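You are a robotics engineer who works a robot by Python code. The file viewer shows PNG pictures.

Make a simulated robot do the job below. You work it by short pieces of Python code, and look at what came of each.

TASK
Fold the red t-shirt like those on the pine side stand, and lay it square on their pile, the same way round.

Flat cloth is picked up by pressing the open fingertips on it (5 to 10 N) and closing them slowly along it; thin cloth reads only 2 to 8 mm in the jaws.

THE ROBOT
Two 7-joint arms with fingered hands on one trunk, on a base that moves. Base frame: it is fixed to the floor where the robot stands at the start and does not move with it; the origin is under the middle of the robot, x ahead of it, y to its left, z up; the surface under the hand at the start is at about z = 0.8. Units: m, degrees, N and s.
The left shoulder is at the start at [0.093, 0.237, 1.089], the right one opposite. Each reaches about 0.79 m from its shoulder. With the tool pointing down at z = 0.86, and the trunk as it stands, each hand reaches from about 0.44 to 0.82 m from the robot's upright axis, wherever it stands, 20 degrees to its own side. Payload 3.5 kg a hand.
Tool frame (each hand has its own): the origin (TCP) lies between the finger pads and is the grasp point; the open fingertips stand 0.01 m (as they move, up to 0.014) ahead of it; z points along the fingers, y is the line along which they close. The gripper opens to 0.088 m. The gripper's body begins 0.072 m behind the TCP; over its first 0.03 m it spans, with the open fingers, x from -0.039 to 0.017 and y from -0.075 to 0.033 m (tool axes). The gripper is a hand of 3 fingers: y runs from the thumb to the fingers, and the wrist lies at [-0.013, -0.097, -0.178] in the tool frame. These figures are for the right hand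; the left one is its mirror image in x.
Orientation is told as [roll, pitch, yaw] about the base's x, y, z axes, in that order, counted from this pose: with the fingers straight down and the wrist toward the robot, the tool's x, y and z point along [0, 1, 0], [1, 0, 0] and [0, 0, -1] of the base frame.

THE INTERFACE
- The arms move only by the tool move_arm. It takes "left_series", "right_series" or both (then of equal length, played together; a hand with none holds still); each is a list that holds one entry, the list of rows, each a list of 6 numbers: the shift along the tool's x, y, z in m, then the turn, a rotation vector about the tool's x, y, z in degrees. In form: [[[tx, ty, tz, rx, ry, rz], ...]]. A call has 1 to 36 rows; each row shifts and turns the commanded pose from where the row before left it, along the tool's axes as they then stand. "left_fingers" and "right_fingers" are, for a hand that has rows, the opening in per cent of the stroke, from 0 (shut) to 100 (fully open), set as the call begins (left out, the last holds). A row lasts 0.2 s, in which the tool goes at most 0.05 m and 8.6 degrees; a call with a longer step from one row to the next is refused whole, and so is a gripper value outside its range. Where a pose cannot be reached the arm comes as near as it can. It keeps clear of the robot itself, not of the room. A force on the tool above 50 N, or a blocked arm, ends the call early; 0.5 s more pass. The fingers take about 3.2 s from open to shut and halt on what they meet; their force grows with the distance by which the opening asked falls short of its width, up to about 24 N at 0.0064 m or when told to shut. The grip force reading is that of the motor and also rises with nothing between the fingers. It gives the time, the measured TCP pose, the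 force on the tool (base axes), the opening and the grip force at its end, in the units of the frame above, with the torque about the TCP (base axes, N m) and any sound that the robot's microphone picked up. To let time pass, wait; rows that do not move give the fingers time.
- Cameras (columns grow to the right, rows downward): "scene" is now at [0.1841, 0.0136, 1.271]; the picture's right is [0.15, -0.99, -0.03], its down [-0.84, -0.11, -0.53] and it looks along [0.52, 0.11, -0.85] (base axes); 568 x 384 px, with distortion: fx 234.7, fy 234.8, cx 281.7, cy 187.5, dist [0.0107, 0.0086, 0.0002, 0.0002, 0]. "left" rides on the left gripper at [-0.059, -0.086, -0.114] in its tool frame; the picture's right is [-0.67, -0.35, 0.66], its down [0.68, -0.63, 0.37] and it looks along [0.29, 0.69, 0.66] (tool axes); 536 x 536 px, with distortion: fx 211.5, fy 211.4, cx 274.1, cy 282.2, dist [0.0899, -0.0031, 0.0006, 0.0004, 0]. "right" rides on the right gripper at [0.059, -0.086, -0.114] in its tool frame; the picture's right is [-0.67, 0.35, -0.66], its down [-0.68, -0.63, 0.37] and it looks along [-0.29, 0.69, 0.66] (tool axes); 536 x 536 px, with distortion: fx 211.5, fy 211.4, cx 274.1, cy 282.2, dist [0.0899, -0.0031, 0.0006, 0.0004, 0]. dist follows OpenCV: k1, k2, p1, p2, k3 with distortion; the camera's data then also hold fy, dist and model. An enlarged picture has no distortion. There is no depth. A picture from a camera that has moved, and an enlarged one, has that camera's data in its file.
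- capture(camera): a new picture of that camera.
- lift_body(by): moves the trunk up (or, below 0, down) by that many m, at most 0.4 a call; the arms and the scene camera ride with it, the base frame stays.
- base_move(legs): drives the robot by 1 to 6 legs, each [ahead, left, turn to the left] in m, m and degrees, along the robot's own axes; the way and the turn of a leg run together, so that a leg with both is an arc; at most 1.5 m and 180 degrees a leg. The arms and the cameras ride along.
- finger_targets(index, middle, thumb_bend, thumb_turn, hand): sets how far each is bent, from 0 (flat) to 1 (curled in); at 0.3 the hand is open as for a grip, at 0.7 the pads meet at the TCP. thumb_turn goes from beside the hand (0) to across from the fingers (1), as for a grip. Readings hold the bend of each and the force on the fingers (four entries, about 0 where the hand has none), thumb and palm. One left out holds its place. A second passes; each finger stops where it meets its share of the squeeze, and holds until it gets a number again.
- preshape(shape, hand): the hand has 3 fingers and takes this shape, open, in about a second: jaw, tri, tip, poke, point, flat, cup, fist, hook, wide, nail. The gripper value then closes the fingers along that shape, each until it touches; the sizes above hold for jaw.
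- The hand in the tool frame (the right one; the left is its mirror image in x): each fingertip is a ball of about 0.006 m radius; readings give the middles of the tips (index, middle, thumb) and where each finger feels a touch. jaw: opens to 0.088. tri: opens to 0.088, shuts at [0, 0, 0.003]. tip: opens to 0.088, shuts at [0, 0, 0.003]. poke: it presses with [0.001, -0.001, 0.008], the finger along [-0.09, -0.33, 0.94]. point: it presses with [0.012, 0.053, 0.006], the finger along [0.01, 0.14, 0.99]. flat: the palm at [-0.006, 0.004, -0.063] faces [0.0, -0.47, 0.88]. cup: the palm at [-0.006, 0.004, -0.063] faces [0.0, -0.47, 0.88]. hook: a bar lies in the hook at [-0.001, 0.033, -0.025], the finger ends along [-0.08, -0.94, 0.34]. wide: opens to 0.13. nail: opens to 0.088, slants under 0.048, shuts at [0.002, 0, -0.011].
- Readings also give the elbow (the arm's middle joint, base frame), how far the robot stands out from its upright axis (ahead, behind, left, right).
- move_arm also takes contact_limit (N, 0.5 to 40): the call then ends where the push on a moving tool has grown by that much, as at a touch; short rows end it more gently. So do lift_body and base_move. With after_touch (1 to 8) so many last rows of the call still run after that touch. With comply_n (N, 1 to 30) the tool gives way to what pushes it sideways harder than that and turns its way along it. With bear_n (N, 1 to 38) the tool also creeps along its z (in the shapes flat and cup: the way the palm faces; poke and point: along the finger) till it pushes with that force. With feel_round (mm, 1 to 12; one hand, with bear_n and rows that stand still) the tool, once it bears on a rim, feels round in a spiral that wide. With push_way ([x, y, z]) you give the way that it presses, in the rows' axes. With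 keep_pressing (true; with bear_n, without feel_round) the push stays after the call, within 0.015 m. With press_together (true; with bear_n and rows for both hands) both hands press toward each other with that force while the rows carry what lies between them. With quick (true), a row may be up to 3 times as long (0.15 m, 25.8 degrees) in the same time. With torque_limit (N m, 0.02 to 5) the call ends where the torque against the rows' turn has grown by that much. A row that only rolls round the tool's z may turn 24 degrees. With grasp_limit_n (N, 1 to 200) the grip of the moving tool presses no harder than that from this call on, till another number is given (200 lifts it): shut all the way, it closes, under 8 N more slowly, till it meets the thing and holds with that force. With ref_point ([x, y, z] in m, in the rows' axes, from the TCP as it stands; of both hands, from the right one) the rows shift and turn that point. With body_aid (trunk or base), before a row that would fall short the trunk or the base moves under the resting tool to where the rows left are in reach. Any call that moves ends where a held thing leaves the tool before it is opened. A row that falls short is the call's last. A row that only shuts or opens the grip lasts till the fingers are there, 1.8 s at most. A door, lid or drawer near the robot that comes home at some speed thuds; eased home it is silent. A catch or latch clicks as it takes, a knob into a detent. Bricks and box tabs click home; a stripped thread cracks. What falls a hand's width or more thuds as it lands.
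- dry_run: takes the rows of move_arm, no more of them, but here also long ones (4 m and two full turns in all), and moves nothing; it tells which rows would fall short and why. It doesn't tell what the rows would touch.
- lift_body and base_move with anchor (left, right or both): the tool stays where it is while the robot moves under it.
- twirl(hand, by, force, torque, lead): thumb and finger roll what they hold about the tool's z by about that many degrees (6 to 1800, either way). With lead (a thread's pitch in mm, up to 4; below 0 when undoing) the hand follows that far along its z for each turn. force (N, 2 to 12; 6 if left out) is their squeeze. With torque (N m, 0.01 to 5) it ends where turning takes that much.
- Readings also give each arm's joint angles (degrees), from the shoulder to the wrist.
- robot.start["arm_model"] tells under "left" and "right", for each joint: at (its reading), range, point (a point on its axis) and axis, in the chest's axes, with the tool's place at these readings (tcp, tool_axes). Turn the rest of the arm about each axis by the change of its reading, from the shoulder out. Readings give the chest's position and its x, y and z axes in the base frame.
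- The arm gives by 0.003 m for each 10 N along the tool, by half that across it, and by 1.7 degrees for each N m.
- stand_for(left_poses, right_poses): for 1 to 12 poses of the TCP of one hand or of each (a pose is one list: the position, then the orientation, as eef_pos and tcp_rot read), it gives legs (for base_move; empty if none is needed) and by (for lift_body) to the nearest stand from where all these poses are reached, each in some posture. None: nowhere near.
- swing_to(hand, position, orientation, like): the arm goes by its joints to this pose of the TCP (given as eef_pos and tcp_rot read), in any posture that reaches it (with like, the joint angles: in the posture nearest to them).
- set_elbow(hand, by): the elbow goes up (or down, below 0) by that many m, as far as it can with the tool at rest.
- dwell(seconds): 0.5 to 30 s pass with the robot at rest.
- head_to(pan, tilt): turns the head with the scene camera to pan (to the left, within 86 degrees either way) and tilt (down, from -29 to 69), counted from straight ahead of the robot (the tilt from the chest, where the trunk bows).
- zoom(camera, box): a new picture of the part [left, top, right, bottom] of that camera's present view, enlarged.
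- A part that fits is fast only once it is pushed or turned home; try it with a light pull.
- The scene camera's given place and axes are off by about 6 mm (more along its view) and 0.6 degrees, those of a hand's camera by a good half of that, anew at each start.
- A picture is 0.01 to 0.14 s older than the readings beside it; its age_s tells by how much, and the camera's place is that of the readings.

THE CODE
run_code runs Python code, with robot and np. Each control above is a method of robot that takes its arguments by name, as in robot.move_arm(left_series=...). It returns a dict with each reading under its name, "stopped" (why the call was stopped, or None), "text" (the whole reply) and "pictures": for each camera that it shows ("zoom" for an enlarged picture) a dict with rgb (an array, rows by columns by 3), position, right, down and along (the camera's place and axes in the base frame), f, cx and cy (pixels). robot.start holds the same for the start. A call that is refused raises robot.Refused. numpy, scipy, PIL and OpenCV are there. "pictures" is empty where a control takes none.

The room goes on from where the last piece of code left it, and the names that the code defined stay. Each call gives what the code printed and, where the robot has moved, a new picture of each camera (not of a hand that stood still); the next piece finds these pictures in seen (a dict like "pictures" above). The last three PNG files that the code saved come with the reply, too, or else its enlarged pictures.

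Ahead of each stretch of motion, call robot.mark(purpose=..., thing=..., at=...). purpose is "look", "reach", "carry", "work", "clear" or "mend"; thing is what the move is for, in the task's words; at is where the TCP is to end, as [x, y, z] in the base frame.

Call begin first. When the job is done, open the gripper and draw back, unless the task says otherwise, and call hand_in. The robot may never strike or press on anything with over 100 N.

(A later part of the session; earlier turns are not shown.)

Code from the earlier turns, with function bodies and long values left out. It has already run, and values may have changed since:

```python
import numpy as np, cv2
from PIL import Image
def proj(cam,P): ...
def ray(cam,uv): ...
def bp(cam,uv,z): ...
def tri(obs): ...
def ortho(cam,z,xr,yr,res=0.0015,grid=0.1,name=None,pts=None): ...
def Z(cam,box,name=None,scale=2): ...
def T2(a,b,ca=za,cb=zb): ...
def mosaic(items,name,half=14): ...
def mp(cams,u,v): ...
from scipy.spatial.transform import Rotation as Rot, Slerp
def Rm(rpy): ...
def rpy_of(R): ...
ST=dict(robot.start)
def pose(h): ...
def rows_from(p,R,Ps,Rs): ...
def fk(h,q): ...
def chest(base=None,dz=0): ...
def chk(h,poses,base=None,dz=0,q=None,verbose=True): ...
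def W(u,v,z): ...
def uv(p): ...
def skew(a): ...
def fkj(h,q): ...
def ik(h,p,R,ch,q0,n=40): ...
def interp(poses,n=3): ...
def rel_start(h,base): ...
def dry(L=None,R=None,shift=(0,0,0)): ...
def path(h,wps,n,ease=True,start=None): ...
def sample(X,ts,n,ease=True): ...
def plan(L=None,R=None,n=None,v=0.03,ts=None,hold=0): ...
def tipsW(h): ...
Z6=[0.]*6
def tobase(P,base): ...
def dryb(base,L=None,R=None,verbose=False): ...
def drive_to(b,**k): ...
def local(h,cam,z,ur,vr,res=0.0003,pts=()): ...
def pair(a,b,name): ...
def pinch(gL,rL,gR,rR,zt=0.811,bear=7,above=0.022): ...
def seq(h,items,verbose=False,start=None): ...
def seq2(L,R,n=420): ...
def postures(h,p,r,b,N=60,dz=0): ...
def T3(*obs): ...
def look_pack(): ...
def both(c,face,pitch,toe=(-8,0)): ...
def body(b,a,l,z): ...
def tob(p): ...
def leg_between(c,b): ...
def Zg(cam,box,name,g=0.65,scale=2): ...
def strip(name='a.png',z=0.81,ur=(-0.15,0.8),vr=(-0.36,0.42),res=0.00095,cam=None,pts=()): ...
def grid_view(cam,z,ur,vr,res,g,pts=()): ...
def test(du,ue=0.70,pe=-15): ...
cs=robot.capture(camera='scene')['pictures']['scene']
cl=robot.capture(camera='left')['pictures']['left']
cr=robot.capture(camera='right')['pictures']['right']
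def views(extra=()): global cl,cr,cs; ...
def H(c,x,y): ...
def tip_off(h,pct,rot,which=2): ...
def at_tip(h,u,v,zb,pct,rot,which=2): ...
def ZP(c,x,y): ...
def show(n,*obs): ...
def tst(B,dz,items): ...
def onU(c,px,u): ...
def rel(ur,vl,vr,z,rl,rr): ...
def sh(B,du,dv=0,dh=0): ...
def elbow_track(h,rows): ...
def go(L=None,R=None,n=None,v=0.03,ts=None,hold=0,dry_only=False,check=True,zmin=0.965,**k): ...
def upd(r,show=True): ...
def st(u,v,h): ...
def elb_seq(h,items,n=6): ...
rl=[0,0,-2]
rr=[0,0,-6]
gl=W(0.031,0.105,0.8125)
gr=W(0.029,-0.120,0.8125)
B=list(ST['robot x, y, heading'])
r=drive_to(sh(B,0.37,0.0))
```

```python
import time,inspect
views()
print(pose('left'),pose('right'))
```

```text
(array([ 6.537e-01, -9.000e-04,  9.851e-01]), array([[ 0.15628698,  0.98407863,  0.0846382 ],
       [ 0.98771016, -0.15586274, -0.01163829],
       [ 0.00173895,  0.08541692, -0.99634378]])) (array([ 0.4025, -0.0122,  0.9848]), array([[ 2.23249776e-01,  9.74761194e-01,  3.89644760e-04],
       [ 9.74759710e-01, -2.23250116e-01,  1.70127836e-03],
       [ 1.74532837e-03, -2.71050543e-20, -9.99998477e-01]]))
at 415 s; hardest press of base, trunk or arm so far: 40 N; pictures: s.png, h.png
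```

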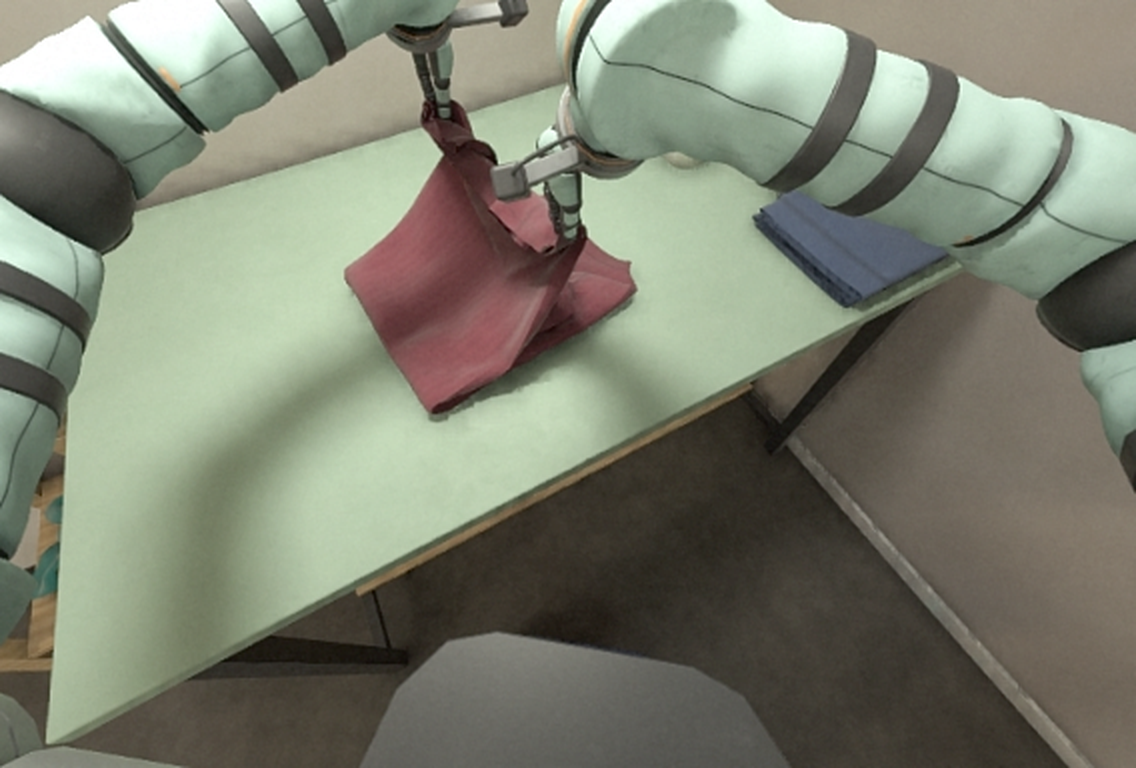

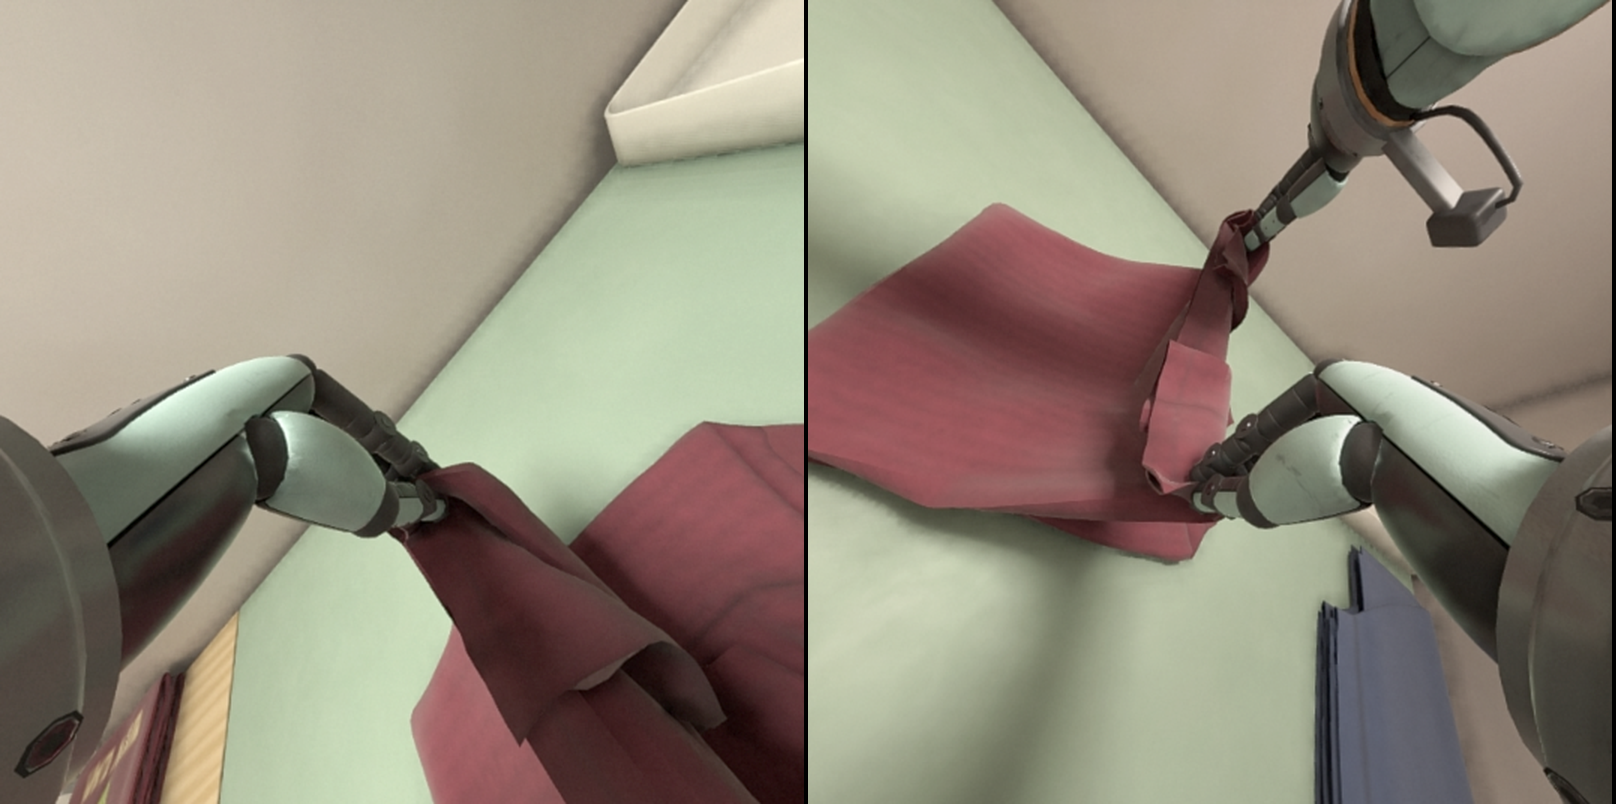

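```python
print(ST['robot x, y, heading'],ST['left_grip_force'] if 'left_grip_force' in ST else list(ST.keys()))
for ro in (0,30,45,60):
    print('roll',ro)
    go(L=[(W(0.585,0.117,0.925),[ro*.5,-5,-9]),(W(0.622,0.113,0.85),[ro,-5,-9])],R=[(W(0.583,-0.127,0.925),[ro*.5,0,-13]),(W(0.620,-0.123,0.85),[ro,0,-13])],dry_only=True)
```

```text
[-0.0394, 0.2801, -40.4] 24.1
roll 0
  elbow left now [0.475, 0.308, 1.113] lowest [0.419 0.205 1.05 ] end [0.419 0.205 1.05 ]
  elbow right now [0.091, -0.182, 1.09] lowest [ 0.054 -0.194  1.   ] end [ 0.054 -0.194  1.   ]
DRY 7 rows:  every row is in reach
left fingertips at the last pose, as now bent (base frame): [[0.652, -0.088, 0.847], [0.655, -0.074, 0.845], [0.641, -0.08, 0.845]]
right fingertips at the last pose, as now bent (base frame): [[0.419, -0.088, 0.847], [0.415, -0.103, 0.847], [0.409, -0.093, 0.847]]
roll 30
  elbow left now [0.475, 0.308, 1.113] lowest [0.34  0.136 1.052] end [0.34  0.136 1.052]
  elbow right now [0.091, -0.182, 1.09] lowest [ 0.016 -0.197  0.954] end [ 0.016 -0.197  0.954]
DRY 7 rows: ELBOW LOW left hand would fall short: row 5, 6, 7 (row 5: the arm is stretched; short by 0.024 m and 4.0 degrees; the last pose is in reach with the trunk moved by -0.1 m; with body_aid the robot looks for a place from which the rows are in reach)
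left fingertips at the last pose, as now bent (base frame): [[0.653, -0.086, 0.845], [0.654, -0.073, 0.85], [0.641, -0.078, 0.846]]
right fingertips at the last p
roll 45
  elbow left now [0.475, 0.308, 1.113] lowest [0.351 0.144 1.045] end [0.351 0.144 1.045]
  elbow right now [0.091, -0.182, 1.09] lowest [ 0.006 -0.186  0.93 ] end [ 0.006 -0.186  0.93 ]
DRY 9 rows: ELBOW LOW left hand would fall short: row 5, 6, 7, 8, 9 (row 5: the arm is stretched; short by 0.01 m and 3.0 degrees; no clear posture reaches the last pose from here; it does with the base 0.1 m ahead and 0.0 to the left and the trunk moved by -0.15; with body_aid the robot looks for a place from which the rows are in reach)
left fingertips at the last pose, as now bent (base frame): [[0.653, -0.084, 0.84
roll 60
  elbow left now [0.475, 0.308, 1.113] lowest [0.343 0.141 1.036] end [0.343 0.141 1.036]
  elbow right now [0.091, -0.182, 1.09] lowest [ 0.004 -0.169  0.906] end [ 0.004 -0.169  0.906]
DRY 12 rows: ELBOW LOW left hand would fall short: row 6, 7, 8, 9, 10, 11, 12 (row 6: the arm is stretched; short by 0.012 m and 5.0 degrees; no clear posture reaches the last pose from here; it does with the base 0.1 m ahead and 0.0 to the left and the trunk moved by -0.15; with body_aid the robot looks for a place from which the rows are in reach)
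left fingertips at the last pose, as now bent (base frame): [[0.653, -0
at 416 s; hardest press of base, trunk or arm so far: 40 N; pictures: scene
```

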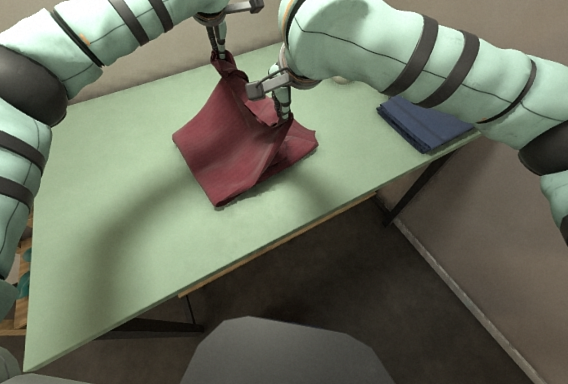

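```python
robot.mark(purpose='work',thing='red t-shirt: fold the hem up to the shoulders',at=W(0.615,0.113,0.865).tolist())
r=go(L=[(W(0.585,0.117,0.925),[0,-5,-9]),(W(0.615,0.113,0.865),[0,-5,-9])],R=[(W(0.583,-0.127,0.925),[0,0,-13]),(W(0.613,-0.124,0.865),[0,0,-13])],v=0.02)
views();strip('a.png',z=0.82,ur=(0.2,0.8),vr=(-0.25,0.25),res=0.0006,cam=cs);None
```

```text
elbow left now [0.475, 0.308, 1.113] lowest [0.43  0.218 1.057] end [0.43  0.218 1.057]
  elbow right now [0.091, -0.182, 1.09] lowest [ 0.057 -0.195  1.008] end [ 0.057 -0.195  1.008]
t 419.2 stopped None base [-0.0394, 0.2802, -40.4]
  left [0.6505, -0.0757, 0.8647] [0.0, -5.1, -8.9] F [-0.5, 0.8, 0.6] w 0.0 gf 23.8 ff [0.1, 0.1, 0.1, 0.0, 0.0, 0.0]
  right [0.4134, -0.0866, 0.8647] [0.2, 0.0, -12.9] F [0.1, 1.5, -1.0] w 0.0 gf 24.1 ff [0.1, 0.0, 0.0, 0.0, 0.0, 0.0]
  elbows [0.433, 0.224, 1.056] [0.054, -0.196, 1.01]
at 419 s; hardest press of base, trunk or arm so far: 40 N; pictures: scene, right, left, s.png, h.png, a.png
```

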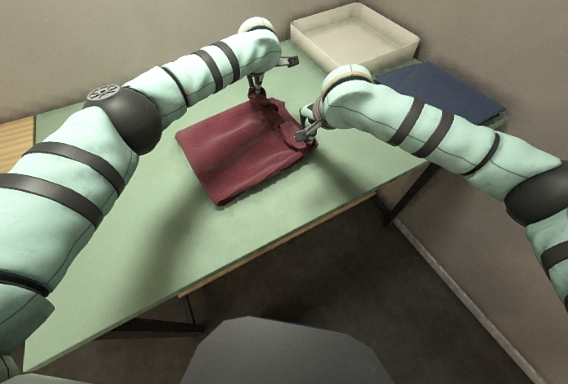

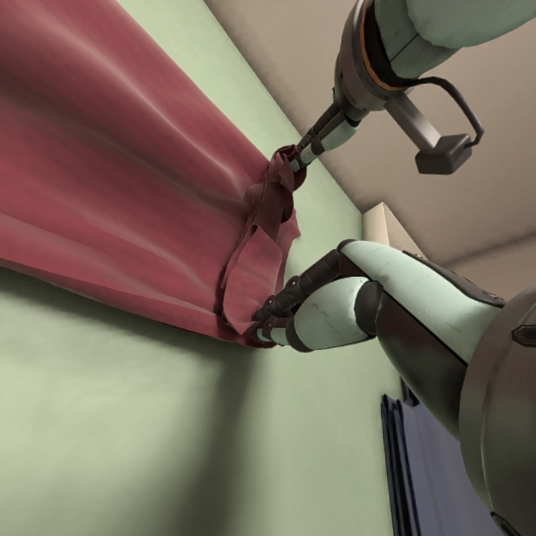

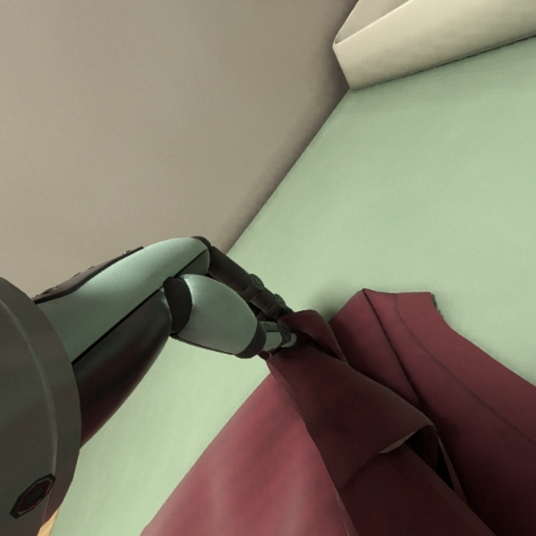

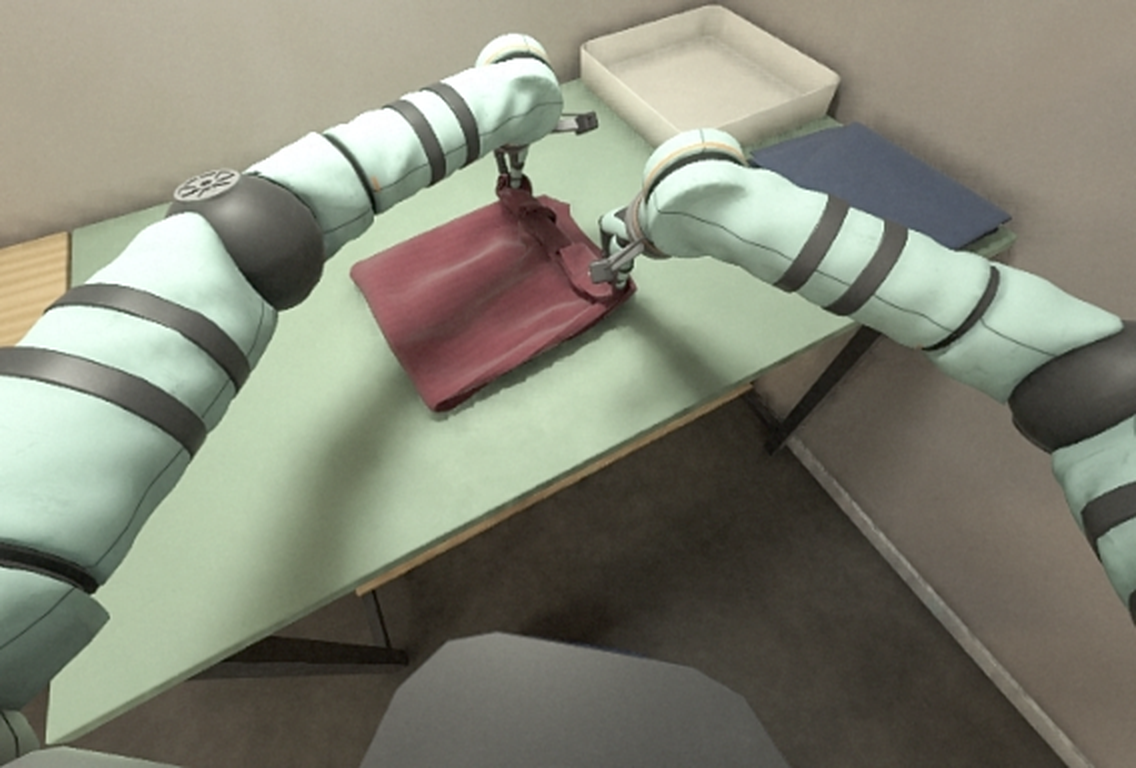

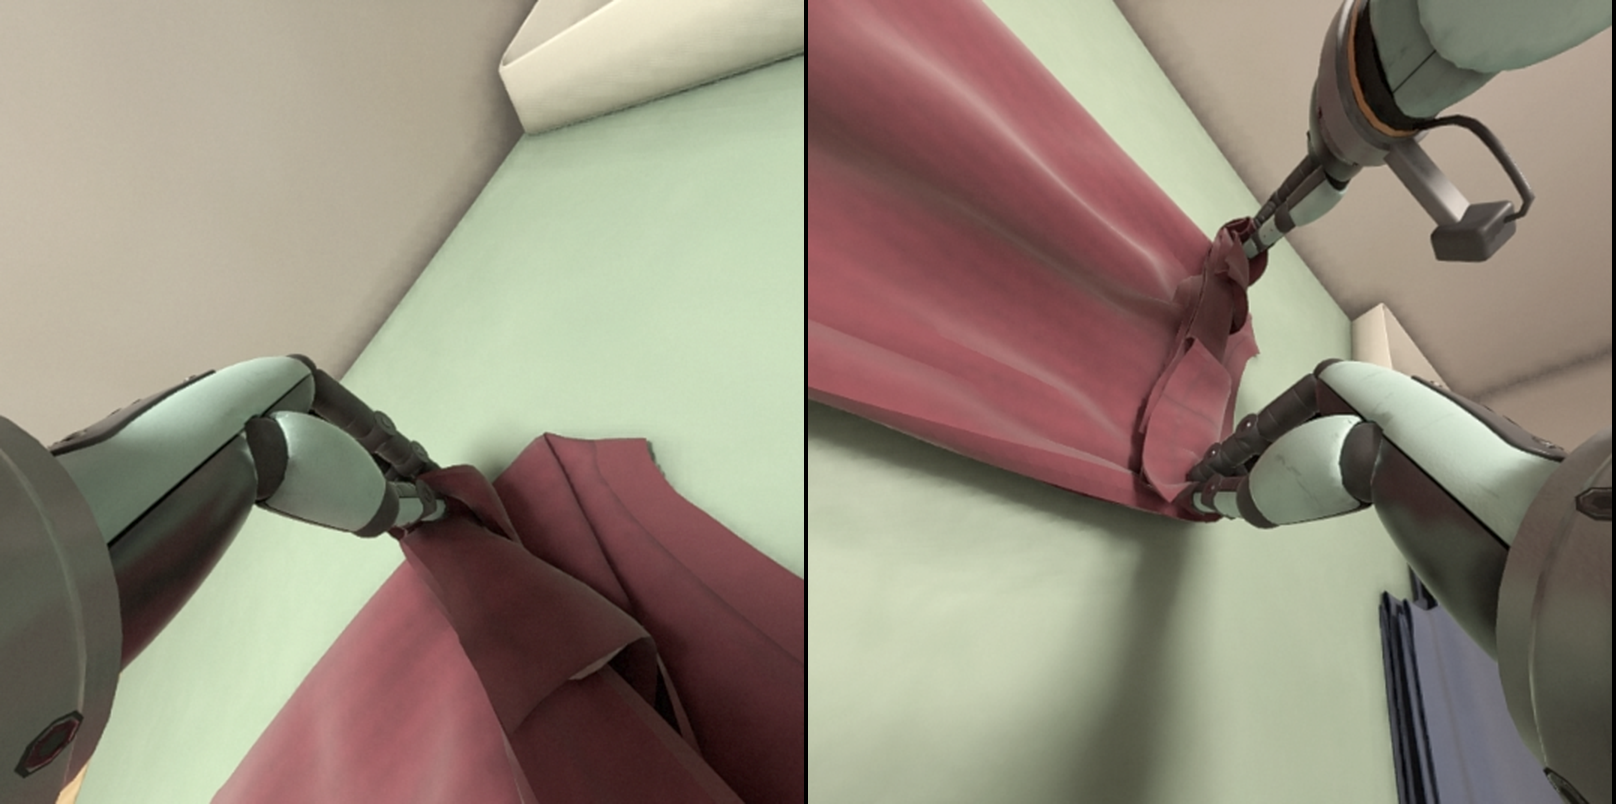

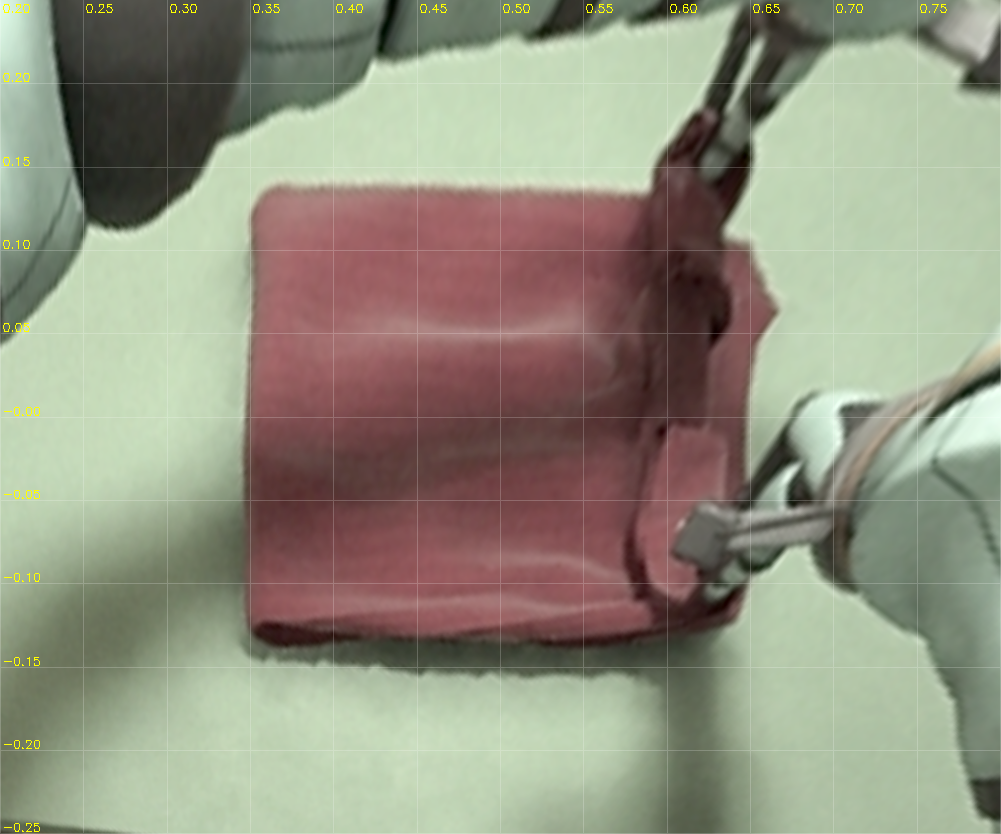

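```python
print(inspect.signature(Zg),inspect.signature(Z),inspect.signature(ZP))
z1=Zg('right',[200,120,340,260],'a.png',50) if False else None
def ZZ(cam,box,name):
    c=robot.zoom(camera=cam,box=box)['pictures']['zoom']
    im=np.clip(255*(c['rgb']/255.)**0.7,0,255).astype(np.uint8);s=900/max(im.shape[:2])
    Image.fromarray(im).resize((int(im.shape[1]*s),int(im.shape[0]*s)),Image.LANCZOS).save(name);c['s']=s;return c
z1=ZZ('right',[150,130,380,360],'a.png');z2=ZZ('left',[230,270,496,536],'b.png');z3=ZZ('scene',[230,75,330,175],'c.png')
```

```text
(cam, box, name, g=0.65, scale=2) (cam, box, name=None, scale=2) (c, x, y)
at 423 s; hardest press of base, trunk or arm so far: 40 N; pictures: a.png, b.png, c.png
```

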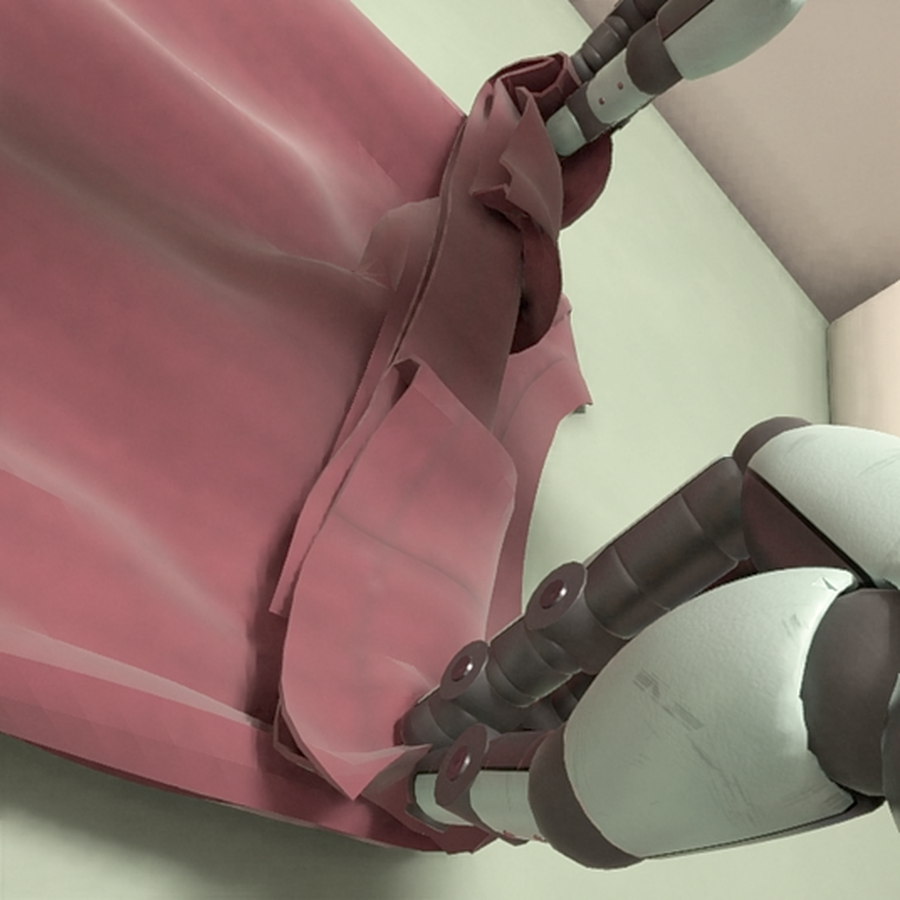

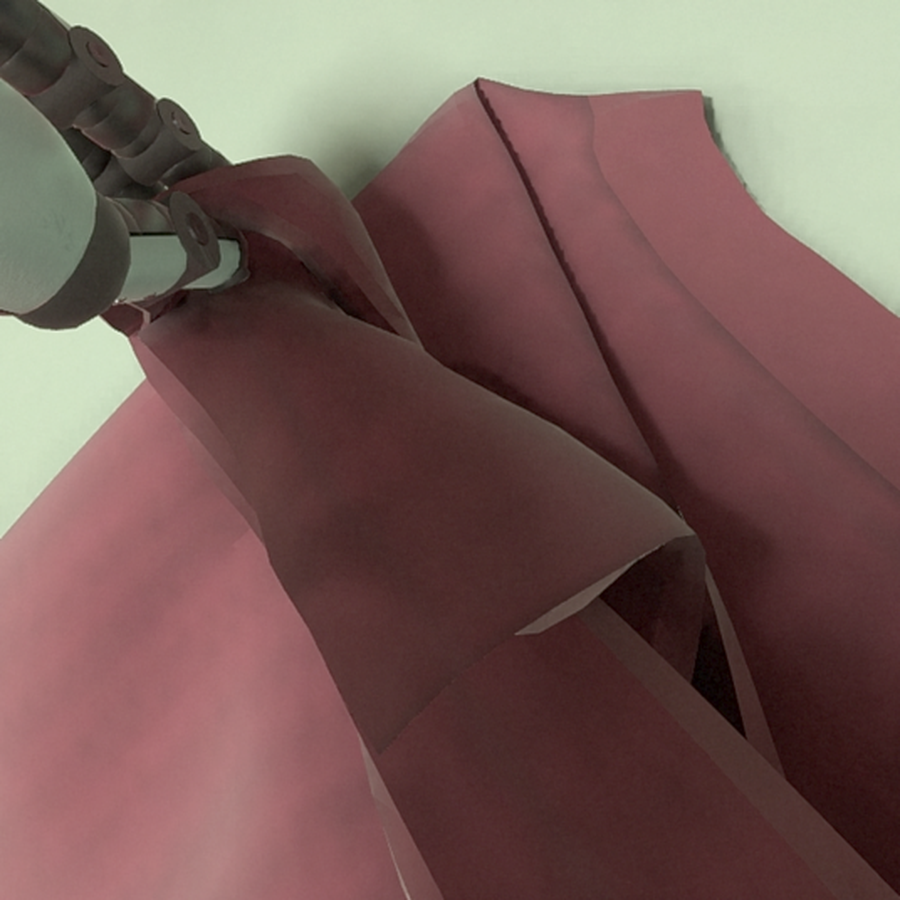

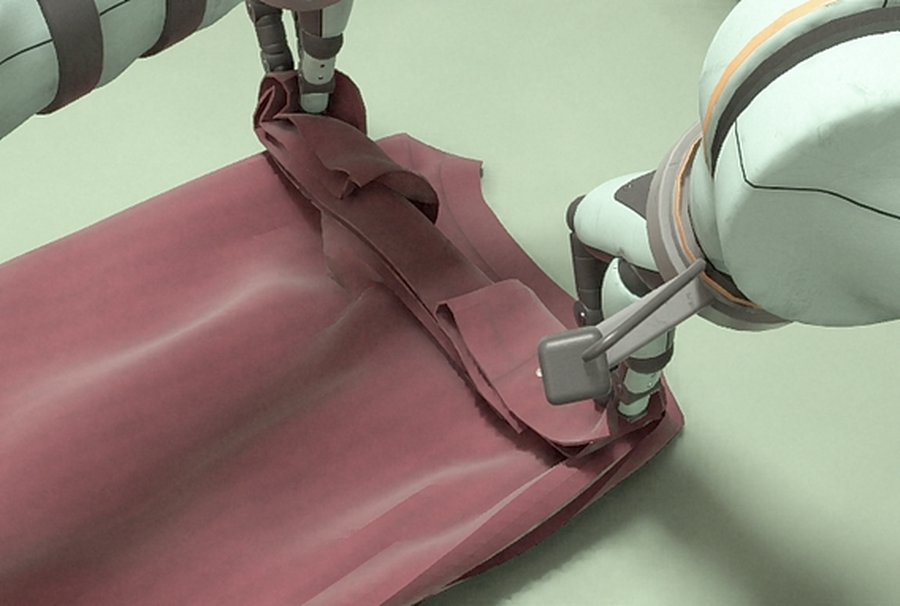

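```python
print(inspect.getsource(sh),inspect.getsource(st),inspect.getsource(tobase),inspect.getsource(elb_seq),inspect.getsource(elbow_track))
B0=ST['robot x, y, heading']
for du,dv,dh in ((0,0,0),(0.1,0.02,0),(0.18,0.02,0),(0.18,0.02,-15),(0.18,0.02,15),(0.25,0.0,0)):
    B=sh(B0,du,dv,dh)
    for ro in (60,):
        Ls=[(sh(B0,du*k,dv*k,dh*k),W(0.615,0.113,0.865),[0,-5,-9]) for k in (0.33,0.66,1)]+[(B,W(0.615,0.113,0.862),[ro*k,-5,-9]) for k in (0.25,0.5,0.75,1)]
        Rs=[(sh(B0,du*k,dv*k,dh*k),W(0.613,-0.124,0.865),[0,0,-13]) for k in (0.33,0.66,1)]+[(B,W(0.613,-0.124,0.862),[ro*k,0,-13]) for k in (0.25,0.5,0.75,1)]
        print((du,dv,dh),np.round(B,3),seq2(Ls,Rs,300))
```

```text
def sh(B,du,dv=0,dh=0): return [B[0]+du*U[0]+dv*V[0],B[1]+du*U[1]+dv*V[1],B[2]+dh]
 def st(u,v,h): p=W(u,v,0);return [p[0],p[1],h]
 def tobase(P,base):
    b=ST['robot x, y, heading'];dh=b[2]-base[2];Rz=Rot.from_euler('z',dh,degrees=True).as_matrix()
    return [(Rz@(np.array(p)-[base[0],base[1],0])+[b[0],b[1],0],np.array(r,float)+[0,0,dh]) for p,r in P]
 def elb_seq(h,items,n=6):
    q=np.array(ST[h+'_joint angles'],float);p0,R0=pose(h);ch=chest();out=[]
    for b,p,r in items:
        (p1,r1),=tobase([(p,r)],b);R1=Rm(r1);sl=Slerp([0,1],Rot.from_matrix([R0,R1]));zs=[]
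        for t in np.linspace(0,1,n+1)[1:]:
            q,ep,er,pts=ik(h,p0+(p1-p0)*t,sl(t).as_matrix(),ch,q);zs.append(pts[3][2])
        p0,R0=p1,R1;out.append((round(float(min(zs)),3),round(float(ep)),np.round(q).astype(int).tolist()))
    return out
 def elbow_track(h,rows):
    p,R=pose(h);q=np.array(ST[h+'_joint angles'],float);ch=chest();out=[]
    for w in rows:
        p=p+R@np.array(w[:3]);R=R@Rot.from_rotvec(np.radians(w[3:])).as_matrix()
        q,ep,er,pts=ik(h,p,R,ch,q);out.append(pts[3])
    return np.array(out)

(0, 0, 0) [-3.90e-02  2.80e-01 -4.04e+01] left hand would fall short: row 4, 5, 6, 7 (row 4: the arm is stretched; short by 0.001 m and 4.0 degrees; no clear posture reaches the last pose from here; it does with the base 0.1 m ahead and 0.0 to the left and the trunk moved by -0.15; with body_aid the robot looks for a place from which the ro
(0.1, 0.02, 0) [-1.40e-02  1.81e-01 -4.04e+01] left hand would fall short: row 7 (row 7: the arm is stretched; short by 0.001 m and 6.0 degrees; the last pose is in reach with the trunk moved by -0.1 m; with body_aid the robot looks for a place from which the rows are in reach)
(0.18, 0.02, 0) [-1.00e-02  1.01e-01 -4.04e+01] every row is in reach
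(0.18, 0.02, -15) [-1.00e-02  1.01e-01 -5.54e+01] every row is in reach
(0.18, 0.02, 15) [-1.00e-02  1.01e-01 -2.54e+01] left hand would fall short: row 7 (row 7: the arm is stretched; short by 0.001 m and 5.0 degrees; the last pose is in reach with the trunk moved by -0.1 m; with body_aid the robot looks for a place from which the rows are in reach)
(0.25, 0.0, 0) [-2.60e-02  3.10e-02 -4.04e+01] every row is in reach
at 426 s; hardest press of base, trunk or arm so far: 40 N; pictures: scene
```

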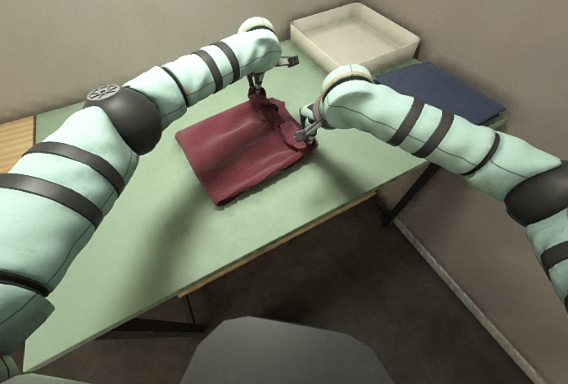

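```python
def arm_seq(h,items,n=6):
    q=np.array(ST[h+'_joint angles'],float);p0,R0=pose(h);ch=chest();b0=ST['robot x, y, heading']
    for b,p,r in items:
        (p1,r1),=tobase([(p,r)],b);R1=Rm(r1);sl=Slerp([0,1],Rot.from_matrix([R0,R1]))
        for t in np.linspace(0,1,n+1)[1:]:
            q,ep,er,pts=ik(h,p0+(p1-p0)*t,sl(t).as_matrix(),ch,q)
        p0,R0=p1,R1
        Rz=Rot.from_euler('z',b[2]-b0[2],degrees=True).as_matrix();back=lambda x:Rz@(np.array(x)-[b0[0],b0[1],0])+[b[0],b[1],0]
        cam=np.array(p)+Rm(r)@np.array([-0.059 if h=='left' else 0.059,-0.086,-0.114])
        print('  ',h,r,'elbow',np.round(back(pts[3]),3),'wrist',np.round(back(pts[5]),3),'cam',np.round(cam,3),'err',round(float(ep),1),round(float(er),1),np.round(q).astype(int).tolist())
print([ (j['range']) for j in robot.start['arm_model']['left']['joints']] if 'joints' in robot.start['arm_model']['left'] else robot.start['arm_model']['left'].keys())
for du,dv,dh in ((0.18,0.02,0),(0.20,0.02,-10)):
    B=sh(B0,du,dv,dh)
    Ls=[(sh(B0,du*k,dv*k,dh*k),W(0.615,0.113,0.865),[0,-5,-9]) for k in (0.5,1)]+[(B,W(0.615,0.113,0.865),[ro,-5,-9]) for ro in (20,40,60,70,80)]
    Rs=[(sh(B0,du*k,dv*k,dh*k),W(0.613,-0.124,0.865),[0,0,-13]) for k in (0.5,1)]+[(B,W(0.613,-0.124,0.865),[ro,0,-13]) for ro in (20,40,60,70,80)]
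    print((du,dv,dh),seq2(Ls,Rs,300));arm_seq('left',Ls);arm_seq('right',Rs)
```

```text
dict_keys(['at', 'range', 'point', 'axis', 'slides', 'tcp', 'tool_axes'])
(0.18, 0.02, 0) every row is in reach
   left [0, -5, -9] elbow [0.492 0.237 1.05 ] wrist [ 0.542 -0.046  1.034] cam [ 0.547 -0.119  0.971] err 0.0 0.0 [81, 49, -65, 78, 69, -95, 110]
   left [0, -5, -9] elbow [0.515 0.239 1.063] wrist [ 0.542 -0.046  1.034] cam [ 0.547 -0.119  0.971] err 0.0 0.0 [74, 66, -64, 100, 71, -96, 116]
   left [20, -5, -9] elbow [0.514 0.177 1.065] wrist [ 0.533 -0.107  1.027] cam [ 0.544 -0.155  0.944] err 0.0 0.0 [82, 56, -71, 90, 81, -118, 117]
   left [40, -5, -9] elbow [0.5   0.118 1.06 ] wrist [ 0.526 -0.162  1.   ] cam [ 0.543 -0.179  0.907] err 0.0 0.0 [87, 45, -78, 76, 89, -136, 118]
   left [60, -5, -9] elbow [0.473 0.064 1.043] wrist [ 0.523 -0.205  0.956] cam [ 0.545 -0.189  0.863] err 0.0 0.0 [88, 33, -85, 59, 93, -149, 115]
   left [70, -5, -9] elbow [0.454 0.04  1.029] wrist [ 0.523 -0.221  0.929] cam [ 0.547 -0.189  0.841] err 0.1 0.0 [88, 27, -88, 49, 92, -152, 110]
   left [80, -5, -9] elbow [0.428 0.016 1.011] wrist [ 0.524 -0.231  0.9  ] cam [ 0.55  -0.184  0.819] err 0.2 0.0 [87, 19, -92, 36, 86, -149, 100]
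   right [0, 0, -13] elbow [ 0.098 -0.26   1.004] wrist [ 0.317 -0.077  1.043] cam [ 0.343 -0.01   0.979] err 0.0 0.0 [81, 25, -62, 99, 70, -95, 88]
   right [0, 0, -13] elbow [ 0.148 -0.307  1.003] wrist [ 0.316 -0.077  1.043] cam [ 0.343 -0.01   0.979] err 0.2 0.1 [84, 15, -67, 102, 71, -106, 104]
   right [20, 0, -13] elbow [ 0.106 -0.334  0.963] wrist [ 0.303 -0.136  1.028] cam [ 0.334 -0.051  0.992] err 0.0 0.0 [74, 21, -60, 106, 66, -87, 96]
   right [40, 0, -13] elbow [ 0.061 -0.342  0.921] wrist [ 0.292 -0.186  0.993] cam [ 0.324 -0.094  0.99 ] err 0.0 0.0 [63, 24, -53, 106, 65, -66, 86]
   right [60, 0, -13] elbow [ 0.025 -0.334  0.887] wrist [ 0.283 -0.221  0.943] cam [ 0.314 -0.135  0.973] err 0.0 0.0 [54, 25, -49, 102, 72, -46, 71]
   right [70, 0, -13] elbow [ 0.013 -0.327  0.873] wrist [ 0.281 -0.232  0.914] cam [ 0.31  -0.152  0.959] err 0.0 0.0 [50, 25, -48, 99, 82, -37, 59]
   right [80, 0, -13] elbow [ 0.003 -0.31   0.855] wrist [ 0.279 -0.237  0.883] cam [ 0.307 -0.166  0.943] err 0.0 0.0 [46, 22, -46, 95, 98, -32, 42]
(0.2, 0.02, -10) every row is in reach
   left [0, -5, -9] elbow [0.508 0.238 1.057] wrist [ 0.542 -0.046  1.034] cam [ 0.547 -0.119  0.971] err 0.0 0.0 [77, 59, -64, 87, 71, -96, 114]
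   left [0, -5, -9] elbow [0.525 0.233 1.102] wrist [ 0.542 -0.046  1.034] cam [ 0.547 -0.119  0.971] err 0.0 0.0 [64, 87, -62, 113, 71, -90, 121]
   left [20, -5, -9] elbow [0.534 0.174 1.086] wrist [ 0.533 -0.107  1.027] cam [ 0.544 -0.155  0.944] err 0.0 0.0 [73, 76, -68, 105, 83, -118, 123]
   left [40, -5, -9] elbow [0.532 0.115 1.076] wrist [ 0.526 -0.162  1.   ] cam [ 0.543 -0.179  0.907] err 0.0 0.0 [80, 65, -77, 94, 96, -141, 129]
   left [60, -5, -9] elbow [0.519 0.057 1.074] wrist [ 0.524 -0.205  0.956] cam [ 0.545 -0.189  0.863] err 0.0 0.0 [86, 55, -91, 82, 111, -159, 135]
   left [70, -5, -9] elbow [0.506 0.024 1.078] wrist [ 0.523 -0.221  0.929] cam [ 0.547 -0.189  0.841] err 0.0 0.0 [91, 49, -103, 75, 118, -160, 134]
   left [80, -5, -9] elbow [ 0.49  -0.005  1.074] wrist [ 0.524 -0.231  0.9  ] cam [ 0.55  -0.184  0.819] err 0.2 0.1 [93, 43, -114, 67, 122, -160, 130]
   right [0, 0, -13] elbow [ 0.09  -0.25   1.005] wrist [ 0.317 -0.077  1.043] cam [ 0.343 -0.01   0.979] err 0.0 0.0 [84, 17, -64, 93, 69, -93, 85]
   right [0, 0, -13] elbow [ 0.123 -0.287  1.007] wrist [ 0.317 -0.077  1.043] cam [ 0.343 -0.01   0.979] err 0.0 0.0 [88, 1, -68, 90, 69, -100, 96]
   right [20, 0, -13] elbow [ 0.087 -0.315  0.968] wrist [ 0.303 -0.136  1.028] cam [ 0.334 -0.051  0.992] err 0.0 0.0 [78, 7, -62, 95, 65, -83, 90]
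   right [40, 0, -13] elbow [ 0.048 -0.322  0.925] wrist [ 0.292 -0.186  0.993] cam [ 0.324 -0.094  0.99 ] err 0.0 0.0 [68, 11, -57, 96, 66, -65, 80]
   right [60, 0, -13] elbow [ 0.017 -0.314  0.888] wrist [ 0.283 -0.221  0.943] cam [ 0.314 -0.135  0.973] err 0.0 0.0 [59, 12, -53, 92, 76, -47, 64]
   right [70, 0, -13] elbow [ 0.006 -0.303  0.872] wrist [ 0.281 -0.232  0.914] cam [ 0.31  -0.152  0.959] err 0.0 0.0 [55, 11, -52, 89, 86, -40, 52]
   right [80, 0, -13] elbow [-0.003 -0.281  0.853] wrist [ 0.28  -0.237  0.883] cam [ 0.307 -0.166  0.943] err 0.0 0.0 [50, 8, -48, 85, 100, -39, 38]
at 426 s; hardest press of base, trunk or arm so far: 40 N; pictures: scene
```

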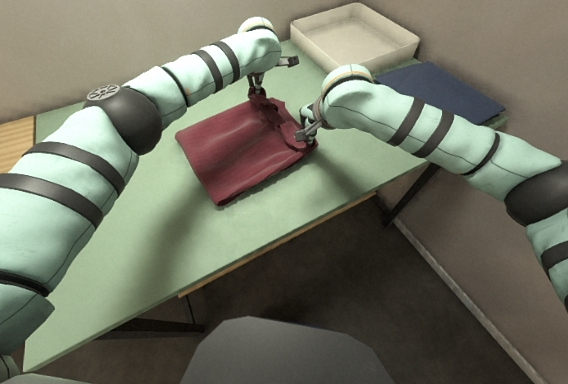

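```python
B1=sh(B0,0.19,0.008,-3)
Ls=[(sh(B0,0.19*k,0.008*k,-3*k),W(0.615,0.113,0.865),[0,-5,-9]) for k in (0.5,1)]+[(B1,W(0.617,0.113,0.86),[ro,-5,-9]) for ro in (20,40,62)]
Rs=[(sh(B0,0.19*k,0.008*k,-3*k),W(0.613,-0.124,0.865),[0,0,-13]) for k in (0.5,1)]+[(B1,W(0.615,-0.124,0.86),[ro,0,-13]) for ro in (20,40,62)]
t=seq2(Ls,Rs,300);print(t)
if t.startswith('every'):
    robot.mark(purpose='work',thing='red t-shirt: lay the hem flat on the shoulders',at=W(0.617,0.113,0.86).tolist())
    r=drive_to(B1,anchor='both')
    if r['stopped'] is None:
        r=go(L=[(W(0.617,0.113,0.86),[60,-5,-9])],R=[(W(0.615,-0.124,0.86),[60,0,-13])],zmin=0.875)
views()
```

```text
every row is in reach
leg [ 0.14  -0.129 -3.   ]
t 430.5 stopped None base [-0.0185, 0.0856, -43.3]
  left [0.651, -0.0753, 0.8643] [-0.2, -5.0, -9.1] F [0.7, -0.1, -0.6] w 0.0 gf 24.0 ff [0.0, 0.0, 0.0, 0.0, 0.0, 0.0]
  right [0.4147, -0.0865, 0.865] [0.3, 0.2, -13.0] F [-0.7, -0.3, -0.2] w 0.0 gf 23.6 ff [0.0, 0.1, 0.0, 0.0, 0.1, 0.1]
  elbow left now [0.508, 0.24, 1.079] lowest [0.478 0.06  1.047] end [0.478 0.06  1.047]
  elbow right now [0.134, -0.297, 1.006] lowest [ 0.02  -0.326  0.887] end [ 0.02  -0.326  0.887]
t 433.3 stopped None base [-0.0184, 0.0857, -43.3]
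  left [0.6511, -0.0788, 0.8604] [59.9, -5.1, -9.1] F [-0.2, -0.4, 0.5] w 0.0 gf 24.0 ff [0.1, 0.1, 0.1, 0.0, 0.0, 0.0]
  right [0.4134, -0.0888, 0.8601] [60.2, -0.2, -13.0] F [-2.6, -0.6, -1.0] w 0.0 gf 23.8 ff [0.0, 0.0, 0.0, 0.0, 0.0, 0.1]
  elbows [0.479, 0.063, 1.05] [0.017, -0.325, 0.885]
at 433 s; hardest press of base, trunk or arm so far: 40 N; pictures: scene, right, left, s.png, h.png
```

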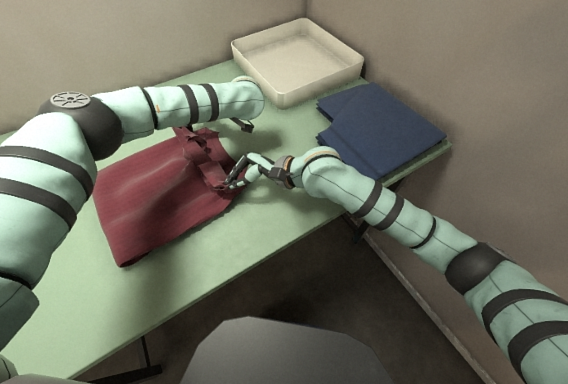

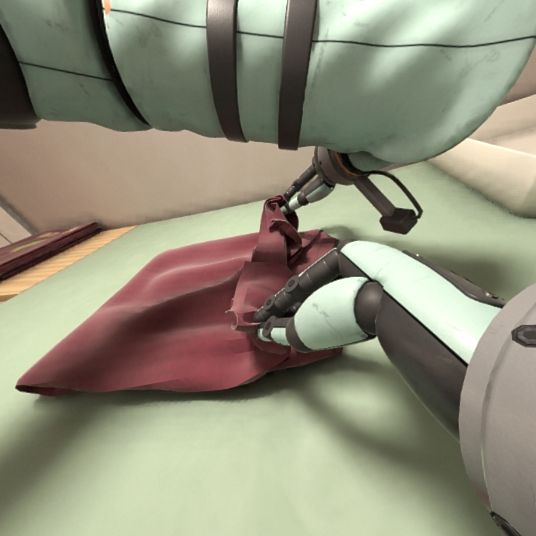

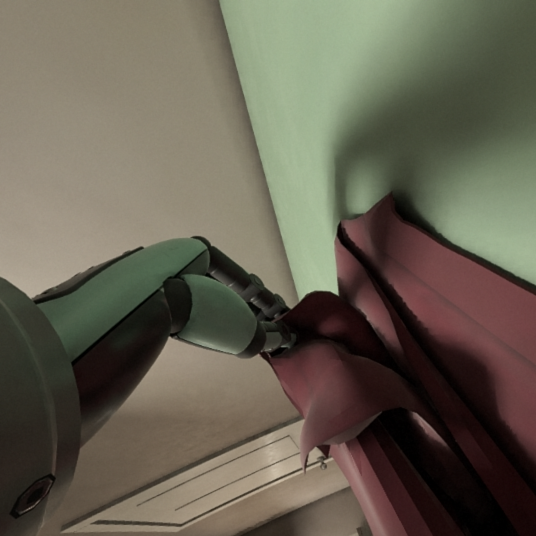

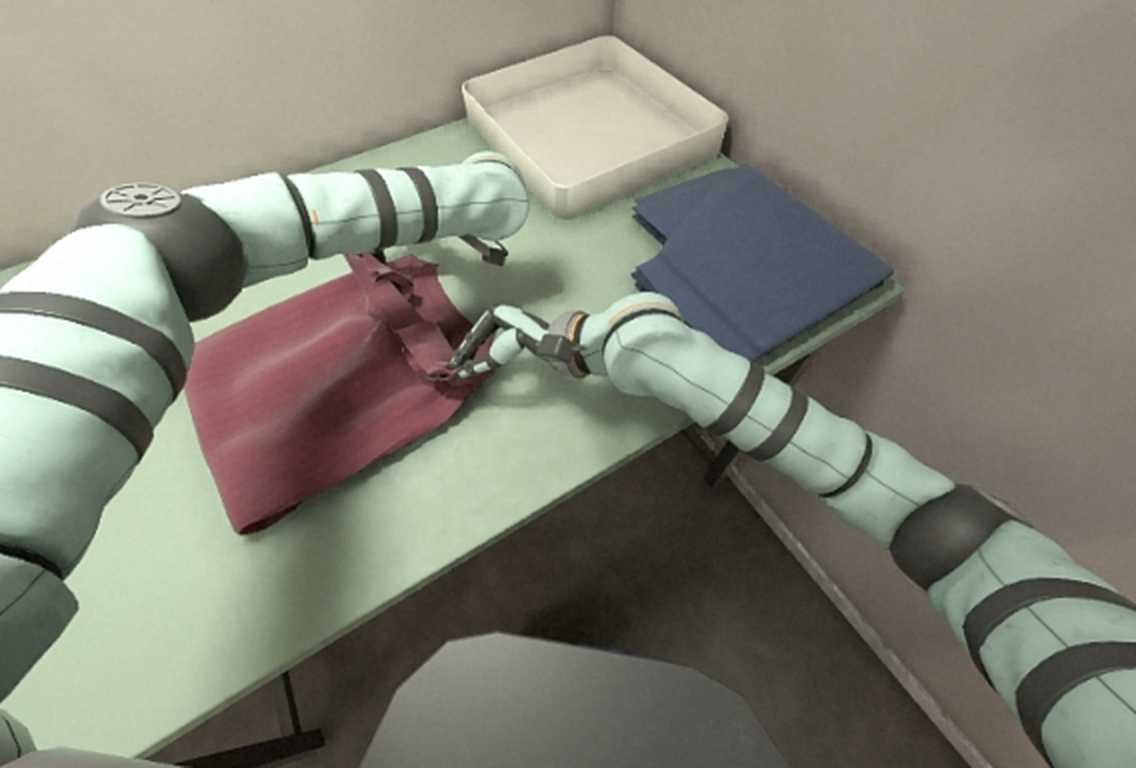

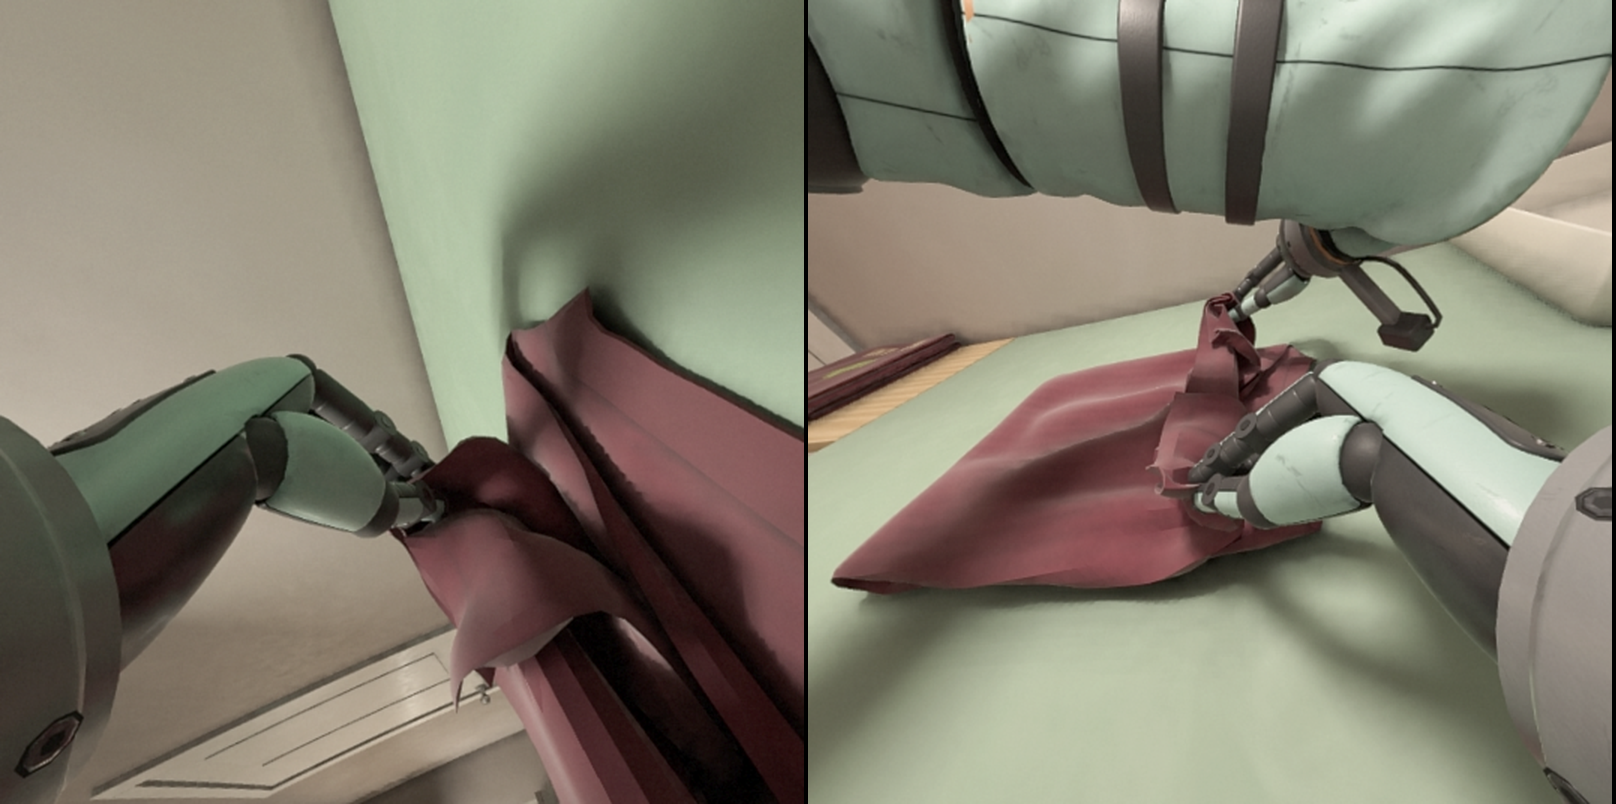

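```python
z1=ZZ('right',[190,170,380,360],'a.png');z3=ZZ('scene',[160,110,260,210],'c.png');strip('b.png',z=0.82,ur=(0.2,0.8),vr=(-0.25,0.25),res=0.0006,cam=cs);None
```

```text
at 434 s; hardest press of base, trunk or arm so far: 40 N; pictures: a.png, c.png, b.png
```

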